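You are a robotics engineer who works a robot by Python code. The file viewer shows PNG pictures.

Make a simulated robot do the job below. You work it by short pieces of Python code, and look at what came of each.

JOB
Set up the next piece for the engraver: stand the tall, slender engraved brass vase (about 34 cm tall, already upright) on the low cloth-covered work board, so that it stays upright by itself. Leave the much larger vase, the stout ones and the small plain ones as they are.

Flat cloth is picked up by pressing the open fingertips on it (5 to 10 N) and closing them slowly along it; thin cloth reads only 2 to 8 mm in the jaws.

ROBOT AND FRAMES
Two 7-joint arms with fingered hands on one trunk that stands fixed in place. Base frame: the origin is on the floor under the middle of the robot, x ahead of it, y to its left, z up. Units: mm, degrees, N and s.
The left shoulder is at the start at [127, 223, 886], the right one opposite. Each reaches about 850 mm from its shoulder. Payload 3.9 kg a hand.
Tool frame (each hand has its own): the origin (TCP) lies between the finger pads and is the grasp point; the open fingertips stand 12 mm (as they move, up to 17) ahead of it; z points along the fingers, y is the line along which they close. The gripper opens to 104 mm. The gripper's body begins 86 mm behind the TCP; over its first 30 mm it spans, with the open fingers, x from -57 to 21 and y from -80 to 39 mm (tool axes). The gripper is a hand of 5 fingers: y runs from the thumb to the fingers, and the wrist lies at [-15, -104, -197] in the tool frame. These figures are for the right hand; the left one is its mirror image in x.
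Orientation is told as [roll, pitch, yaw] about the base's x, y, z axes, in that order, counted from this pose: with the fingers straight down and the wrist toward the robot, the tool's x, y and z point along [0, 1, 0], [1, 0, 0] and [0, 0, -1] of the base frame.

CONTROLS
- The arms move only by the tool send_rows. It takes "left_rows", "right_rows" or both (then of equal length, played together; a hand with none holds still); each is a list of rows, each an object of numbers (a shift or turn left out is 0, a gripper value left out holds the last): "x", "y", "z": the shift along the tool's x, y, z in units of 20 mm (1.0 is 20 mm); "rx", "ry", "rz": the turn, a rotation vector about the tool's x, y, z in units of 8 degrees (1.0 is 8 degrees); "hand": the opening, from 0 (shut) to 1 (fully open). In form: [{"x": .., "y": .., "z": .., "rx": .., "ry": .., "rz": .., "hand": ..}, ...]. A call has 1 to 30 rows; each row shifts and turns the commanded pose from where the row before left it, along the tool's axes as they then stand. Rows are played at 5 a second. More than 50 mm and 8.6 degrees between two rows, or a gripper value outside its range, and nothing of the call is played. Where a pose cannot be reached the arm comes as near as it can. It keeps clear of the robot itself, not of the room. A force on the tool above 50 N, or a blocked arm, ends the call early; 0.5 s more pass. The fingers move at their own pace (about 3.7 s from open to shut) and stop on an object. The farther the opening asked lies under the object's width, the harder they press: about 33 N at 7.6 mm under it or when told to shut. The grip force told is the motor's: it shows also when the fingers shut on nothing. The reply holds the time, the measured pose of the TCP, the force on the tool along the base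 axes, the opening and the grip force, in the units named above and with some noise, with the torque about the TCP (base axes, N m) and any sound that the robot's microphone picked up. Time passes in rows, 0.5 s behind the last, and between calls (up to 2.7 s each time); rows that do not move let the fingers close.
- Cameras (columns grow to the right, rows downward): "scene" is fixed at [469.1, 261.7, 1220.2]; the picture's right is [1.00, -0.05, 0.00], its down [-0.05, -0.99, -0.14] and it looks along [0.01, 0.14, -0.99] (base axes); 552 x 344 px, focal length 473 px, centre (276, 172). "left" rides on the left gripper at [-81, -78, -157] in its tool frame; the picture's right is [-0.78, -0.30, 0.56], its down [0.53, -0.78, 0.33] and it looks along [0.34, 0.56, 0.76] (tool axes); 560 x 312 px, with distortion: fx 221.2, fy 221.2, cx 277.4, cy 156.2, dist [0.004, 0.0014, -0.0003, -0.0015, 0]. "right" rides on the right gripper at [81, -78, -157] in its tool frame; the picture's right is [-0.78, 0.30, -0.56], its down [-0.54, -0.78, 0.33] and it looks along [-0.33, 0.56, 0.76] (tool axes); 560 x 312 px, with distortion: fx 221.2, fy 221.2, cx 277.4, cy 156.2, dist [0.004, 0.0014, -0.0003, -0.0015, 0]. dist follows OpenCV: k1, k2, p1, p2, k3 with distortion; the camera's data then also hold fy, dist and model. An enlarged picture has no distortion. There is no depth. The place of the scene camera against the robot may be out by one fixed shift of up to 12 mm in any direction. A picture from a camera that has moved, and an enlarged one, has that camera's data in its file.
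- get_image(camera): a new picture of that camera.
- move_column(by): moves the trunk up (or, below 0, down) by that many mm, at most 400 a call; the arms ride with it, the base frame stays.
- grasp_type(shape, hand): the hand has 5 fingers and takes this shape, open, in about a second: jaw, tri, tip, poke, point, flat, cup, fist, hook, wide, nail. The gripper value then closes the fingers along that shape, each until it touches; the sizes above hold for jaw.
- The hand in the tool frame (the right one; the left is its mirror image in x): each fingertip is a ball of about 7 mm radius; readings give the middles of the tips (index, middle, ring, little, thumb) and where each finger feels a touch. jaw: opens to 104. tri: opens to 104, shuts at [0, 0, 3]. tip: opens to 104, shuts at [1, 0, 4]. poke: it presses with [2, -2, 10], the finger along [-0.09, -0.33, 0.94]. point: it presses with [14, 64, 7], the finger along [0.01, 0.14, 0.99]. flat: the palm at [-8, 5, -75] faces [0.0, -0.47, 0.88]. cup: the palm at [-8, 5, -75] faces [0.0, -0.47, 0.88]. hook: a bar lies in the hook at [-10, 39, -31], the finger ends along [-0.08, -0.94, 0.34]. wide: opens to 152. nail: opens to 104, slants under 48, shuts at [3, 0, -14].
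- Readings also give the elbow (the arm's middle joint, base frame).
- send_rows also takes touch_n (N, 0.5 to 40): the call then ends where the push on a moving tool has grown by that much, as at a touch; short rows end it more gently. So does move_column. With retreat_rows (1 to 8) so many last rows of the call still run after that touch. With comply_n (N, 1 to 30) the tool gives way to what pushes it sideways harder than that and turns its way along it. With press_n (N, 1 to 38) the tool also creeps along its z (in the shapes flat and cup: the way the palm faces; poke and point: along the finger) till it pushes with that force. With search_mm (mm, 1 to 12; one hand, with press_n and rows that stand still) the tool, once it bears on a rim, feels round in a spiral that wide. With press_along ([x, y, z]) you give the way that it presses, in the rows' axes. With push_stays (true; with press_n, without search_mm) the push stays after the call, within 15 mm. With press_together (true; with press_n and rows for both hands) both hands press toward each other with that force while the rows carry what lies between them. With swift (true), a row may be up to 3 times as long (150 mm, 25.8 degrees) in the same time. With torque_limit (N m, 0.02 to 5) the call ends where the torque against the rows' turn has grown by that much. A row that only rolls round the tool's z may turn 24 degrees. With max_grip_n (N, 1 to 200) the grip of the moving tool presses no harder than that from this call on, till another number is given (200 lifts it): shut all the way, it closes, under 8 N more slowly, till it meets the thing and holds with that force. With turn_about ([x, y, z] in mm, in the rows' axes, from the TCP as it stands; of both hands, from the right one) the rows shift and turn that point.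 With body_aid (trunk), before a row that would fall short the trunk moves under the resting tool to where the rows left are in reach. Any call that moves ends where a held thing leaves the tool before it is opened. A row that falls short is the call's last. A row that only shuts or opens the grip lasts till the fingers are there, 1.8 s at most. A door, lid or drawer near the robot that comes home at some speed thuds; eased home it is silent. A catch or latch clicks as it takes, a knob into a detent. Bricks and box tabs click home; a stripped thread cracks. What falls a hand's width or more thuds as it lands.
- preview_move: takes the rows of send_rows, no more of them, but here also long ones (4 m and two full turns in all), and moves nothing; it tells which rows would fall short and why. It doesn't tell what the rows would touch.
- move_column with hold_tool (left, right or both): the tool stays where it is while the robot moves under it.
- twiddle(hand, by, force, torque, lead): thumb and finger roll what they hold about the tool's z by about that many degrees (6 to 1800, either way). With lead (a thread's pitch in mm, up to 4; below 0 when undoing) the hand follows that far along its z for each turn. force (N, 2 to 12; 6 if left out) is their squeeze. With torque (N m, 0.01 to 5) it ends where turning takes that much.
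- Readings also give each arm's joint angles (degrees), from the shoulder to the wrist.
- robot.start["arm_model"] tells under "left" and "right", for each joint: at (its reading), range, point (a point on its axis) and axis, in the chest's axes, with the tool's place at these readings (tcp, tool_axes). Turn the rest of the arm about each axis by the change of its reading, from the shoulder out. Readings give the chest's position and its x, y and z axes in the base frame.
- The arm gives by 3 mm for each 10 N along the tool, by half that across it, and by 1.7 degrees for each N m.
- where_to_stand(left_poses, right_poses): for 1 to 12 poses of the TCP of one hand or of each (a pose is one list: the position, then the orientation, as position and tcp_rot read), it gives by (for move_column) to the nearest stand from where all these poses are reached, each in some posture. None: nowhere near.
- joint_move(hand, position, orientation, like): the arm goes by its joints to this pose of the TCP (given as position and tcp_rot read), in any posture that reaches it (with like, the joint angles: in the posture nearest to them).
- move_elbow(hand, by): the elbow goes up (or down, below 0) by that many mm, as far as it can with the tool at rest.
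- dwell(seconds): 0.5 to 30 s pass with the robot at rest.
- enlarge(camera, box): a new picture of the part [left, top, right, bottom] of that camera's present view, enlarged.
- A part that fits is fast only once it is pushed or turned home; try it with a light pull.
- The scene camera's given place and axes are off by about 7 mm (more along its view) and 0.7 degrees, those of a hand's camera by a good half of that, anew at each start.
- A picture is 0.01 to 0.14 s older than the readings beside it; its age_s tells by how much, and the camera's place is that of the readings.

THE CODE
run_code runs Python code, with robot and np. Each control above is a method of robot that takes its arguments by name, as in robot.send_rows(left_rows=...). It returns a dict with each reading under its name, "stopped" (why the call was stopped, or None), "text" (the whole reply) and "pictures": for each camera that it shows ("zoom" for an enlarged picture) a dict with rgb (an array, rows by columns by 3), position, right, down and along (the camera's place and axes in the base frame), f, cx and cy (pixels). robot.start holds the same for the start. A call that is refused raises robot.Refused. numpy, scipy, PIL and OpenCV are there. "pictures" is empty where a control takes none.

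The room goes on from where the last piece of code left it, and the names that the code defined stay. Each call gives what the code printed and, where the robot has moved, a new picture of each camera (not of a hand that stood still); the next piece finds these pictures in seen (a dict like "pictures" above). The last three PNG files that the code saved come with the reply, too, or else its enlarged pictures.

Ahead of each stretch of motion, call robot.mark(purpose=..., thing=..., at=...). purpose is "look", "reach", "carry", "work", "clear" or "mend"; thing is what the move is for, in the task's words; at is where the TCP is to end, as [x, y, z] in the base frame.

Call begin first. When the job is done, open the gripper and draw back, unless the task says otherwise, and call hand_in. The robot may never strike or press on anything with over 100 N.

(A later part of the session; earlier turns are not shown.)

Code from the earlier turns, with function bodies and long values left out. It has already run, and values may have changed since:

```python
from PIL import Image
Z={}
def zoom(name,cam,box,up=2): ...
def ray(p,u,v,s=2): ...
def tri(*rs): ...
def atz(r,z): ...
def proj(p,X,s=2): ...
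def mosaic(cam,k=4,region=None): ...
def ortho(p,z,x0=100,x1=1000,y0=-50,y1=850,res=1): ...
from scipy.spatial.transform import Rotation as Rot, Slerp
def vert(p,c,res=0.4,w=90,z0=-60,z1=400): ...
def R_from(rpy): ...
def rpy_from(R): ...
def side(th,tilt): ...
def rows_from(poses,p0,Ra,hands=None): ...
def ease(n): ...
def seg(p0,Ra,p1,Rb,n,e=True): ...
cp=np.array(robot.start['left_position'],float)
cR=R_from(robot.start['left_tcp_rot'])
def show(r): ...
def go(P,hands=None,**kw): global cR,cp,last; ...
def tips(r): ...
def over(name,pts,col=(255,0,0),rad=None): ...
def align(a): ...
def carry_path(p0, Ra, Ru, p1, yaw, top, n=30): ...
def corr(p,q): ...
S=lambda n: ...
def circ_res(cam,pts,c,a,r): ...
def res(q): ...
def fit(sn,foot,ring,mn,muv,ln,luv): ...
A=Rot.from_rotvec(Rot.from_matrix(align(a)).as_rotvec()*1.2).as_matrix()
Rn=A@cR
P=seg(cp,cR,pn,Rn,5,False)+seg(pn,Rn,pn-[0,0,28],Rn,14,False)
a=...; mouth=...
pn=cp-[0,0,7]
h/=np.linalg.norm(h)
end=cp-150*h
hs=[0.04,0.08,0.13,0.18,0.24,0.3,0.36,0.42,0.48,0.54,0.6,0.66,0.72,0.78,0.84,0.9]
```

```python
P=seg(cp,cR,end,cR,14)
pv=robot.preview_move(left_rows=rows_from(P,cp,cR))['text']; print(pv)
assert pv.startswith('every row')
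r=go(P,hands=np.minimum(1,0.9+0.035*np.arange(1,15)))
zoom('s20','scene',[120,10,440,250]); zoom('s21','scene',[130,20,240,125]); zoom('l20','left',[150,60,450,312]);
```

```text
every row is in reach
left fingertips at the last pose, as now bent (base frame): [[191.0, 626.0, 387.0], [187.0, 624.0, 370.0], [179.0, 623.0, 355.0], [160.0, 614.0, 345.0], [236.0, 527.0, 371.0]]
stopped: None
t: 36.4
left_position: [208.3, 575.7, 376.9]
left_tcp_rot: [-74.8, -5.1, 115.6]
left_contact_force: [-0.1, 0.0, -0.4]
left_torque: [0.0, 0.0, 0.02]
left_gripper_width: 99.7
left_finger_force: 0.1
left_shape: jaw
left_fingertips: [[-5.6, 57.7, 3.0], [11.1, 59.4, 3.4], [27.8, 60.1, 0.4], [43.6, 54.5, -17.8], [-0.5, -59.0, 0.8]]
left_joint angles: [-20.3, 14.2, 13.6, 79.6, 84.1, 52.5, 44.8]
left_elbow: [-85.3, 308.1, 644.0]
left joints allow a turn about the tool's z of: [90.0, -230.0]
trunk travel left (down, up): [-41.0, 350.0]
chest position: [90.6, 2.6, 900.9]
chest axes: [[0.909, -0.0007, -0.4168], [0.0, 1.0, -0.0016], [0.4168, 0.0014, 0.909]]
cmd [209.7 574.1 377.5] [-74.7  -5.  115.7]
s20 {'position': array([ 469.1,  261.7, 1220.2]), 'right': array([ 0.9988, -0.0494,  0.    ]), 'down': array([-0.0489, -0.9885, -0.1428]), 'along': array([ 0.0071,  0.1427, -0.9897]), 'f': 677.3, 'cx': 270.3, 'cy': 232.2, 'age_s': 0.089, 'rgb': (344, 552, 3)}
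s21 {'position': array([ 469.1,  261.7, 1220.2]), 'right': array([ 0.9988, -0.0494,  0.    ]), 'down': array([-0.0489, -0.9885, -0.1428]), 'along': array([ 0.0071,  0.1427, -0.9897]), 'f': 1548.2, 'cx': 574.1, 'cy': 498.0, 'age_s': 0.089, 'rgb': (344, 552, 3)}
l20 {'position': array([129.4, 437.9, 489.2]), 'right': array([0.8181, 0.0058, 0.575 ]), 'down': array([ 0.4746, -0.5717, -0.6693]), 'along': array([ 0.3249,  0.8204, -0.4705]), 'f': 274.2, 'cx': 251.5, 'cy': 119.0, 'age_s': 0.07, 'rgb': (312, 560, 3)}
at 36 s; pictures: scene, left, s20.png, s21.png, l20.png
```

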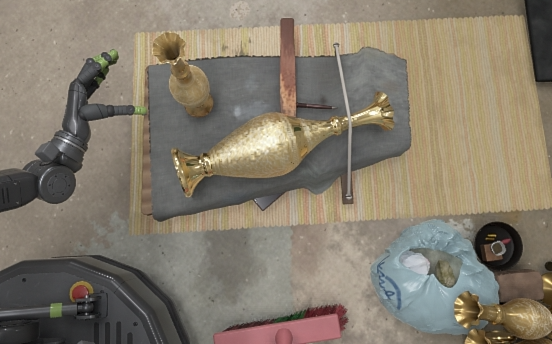

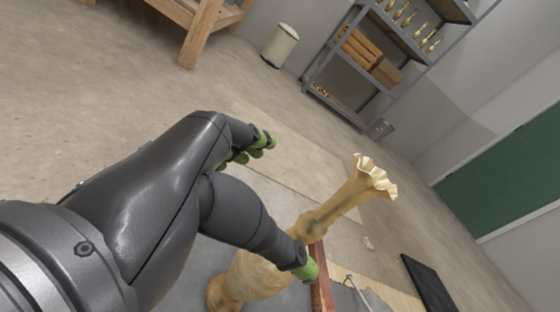

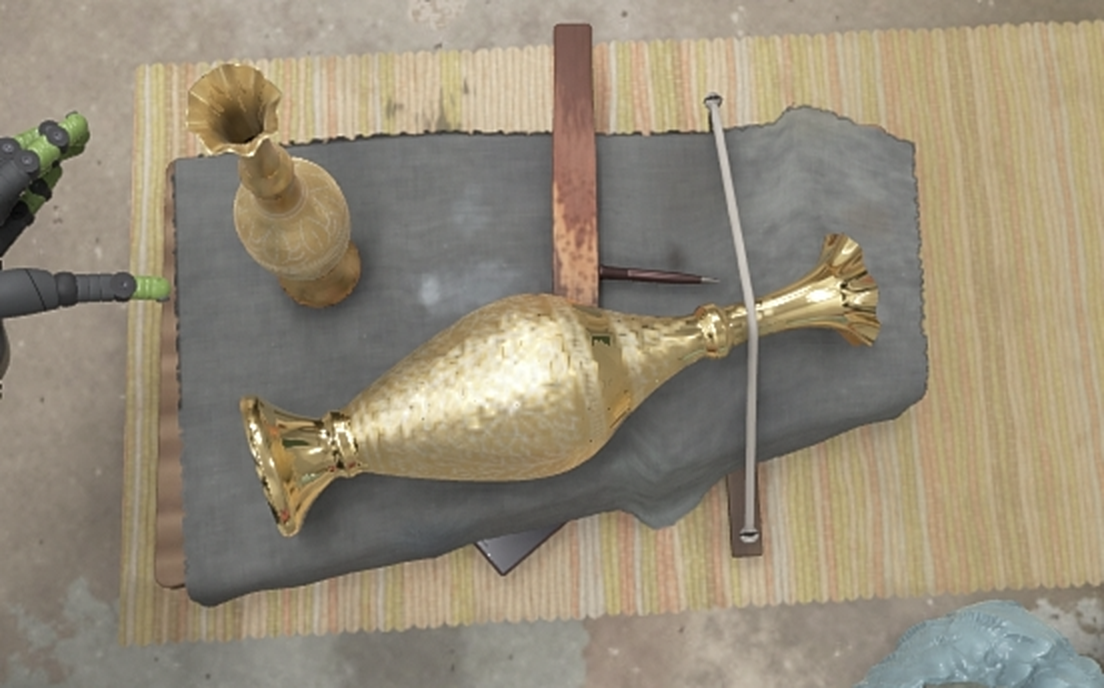

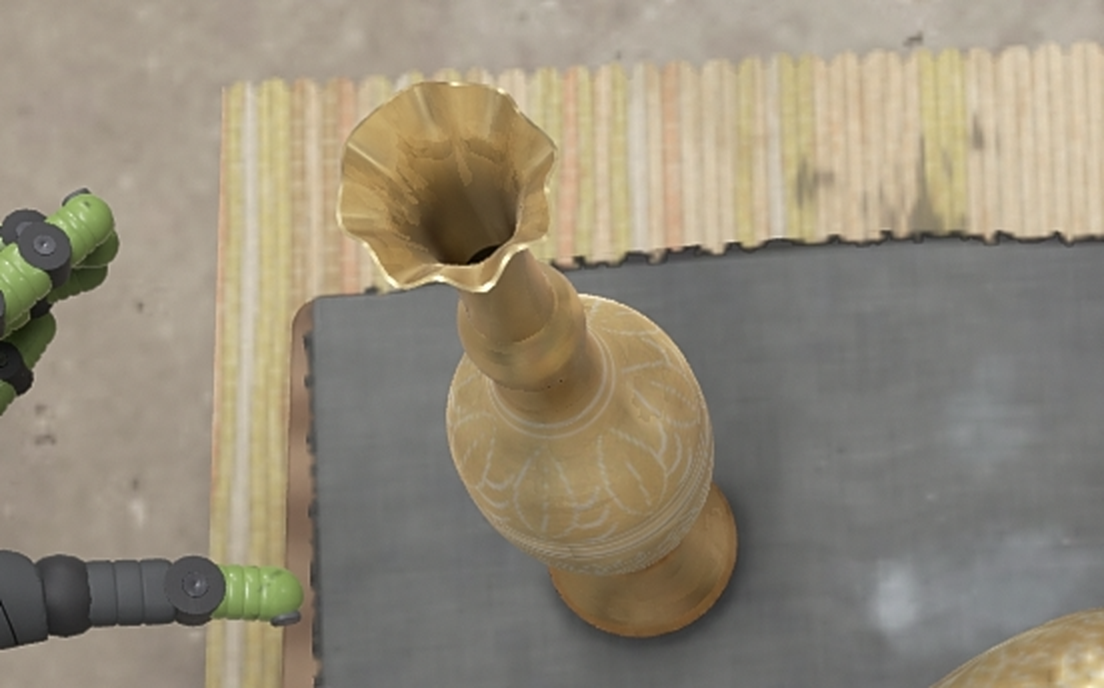

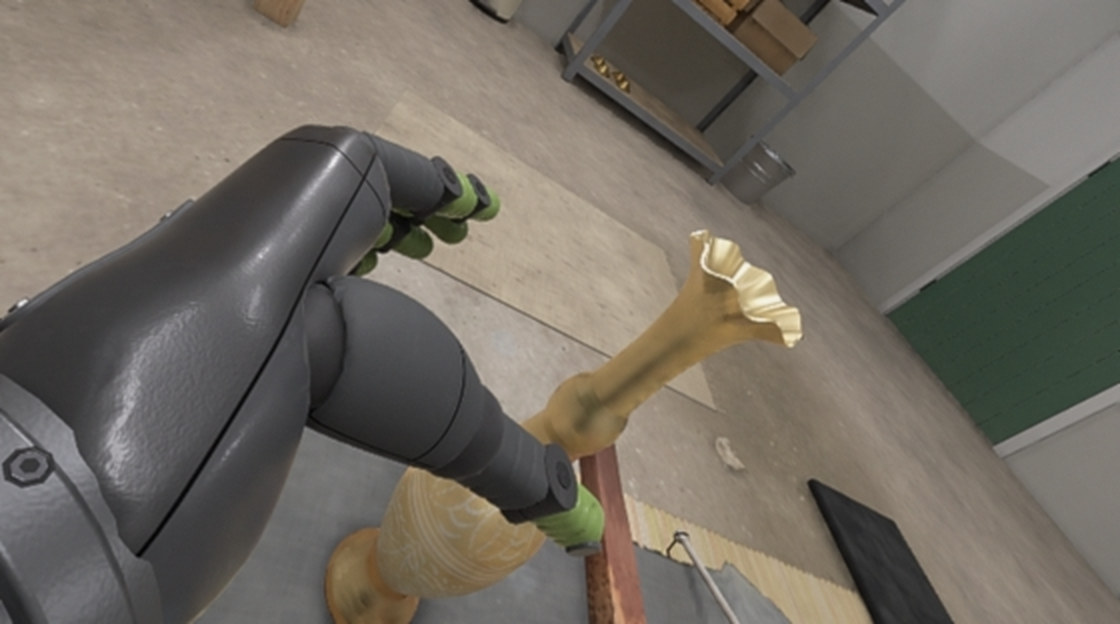

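```python
m_,e=tri(ray(S('s21'),446,188),ray(Z['l20'],744,291)); f_,e2=tri(ray(S('s21'),642,542),ray(Z['l20'],374,580)); print(m_,e,f_,e2)
d=m_-f_; print('lean',np.degrees(np.arctan2(np.hypot(*d[:2]),d[2])).round(1),'height',d[2])
now=robot.get_image(camera='scene')['pictures']['scene']['rgb']
Image.fromarray(np.hstack([robot.start['pictures']['scene']['rgb'],now])).save('cmp.png')
```

```text
[298.3 617.1 424. ] [0.9, 0.9] [296.7 620.5  88.4] [1.1, 1.1]
lean 0.6 height 335.6
at 36 s; pictures: cmp.png
```

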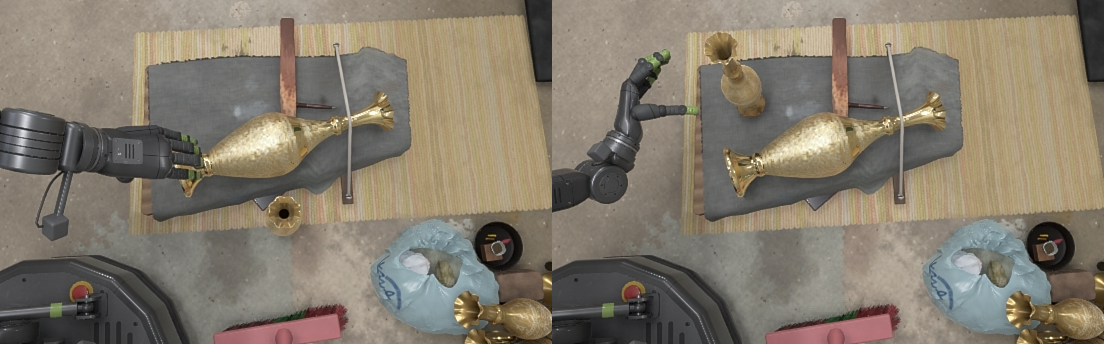

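Request:
hand_in()

```text
Handed in.
```

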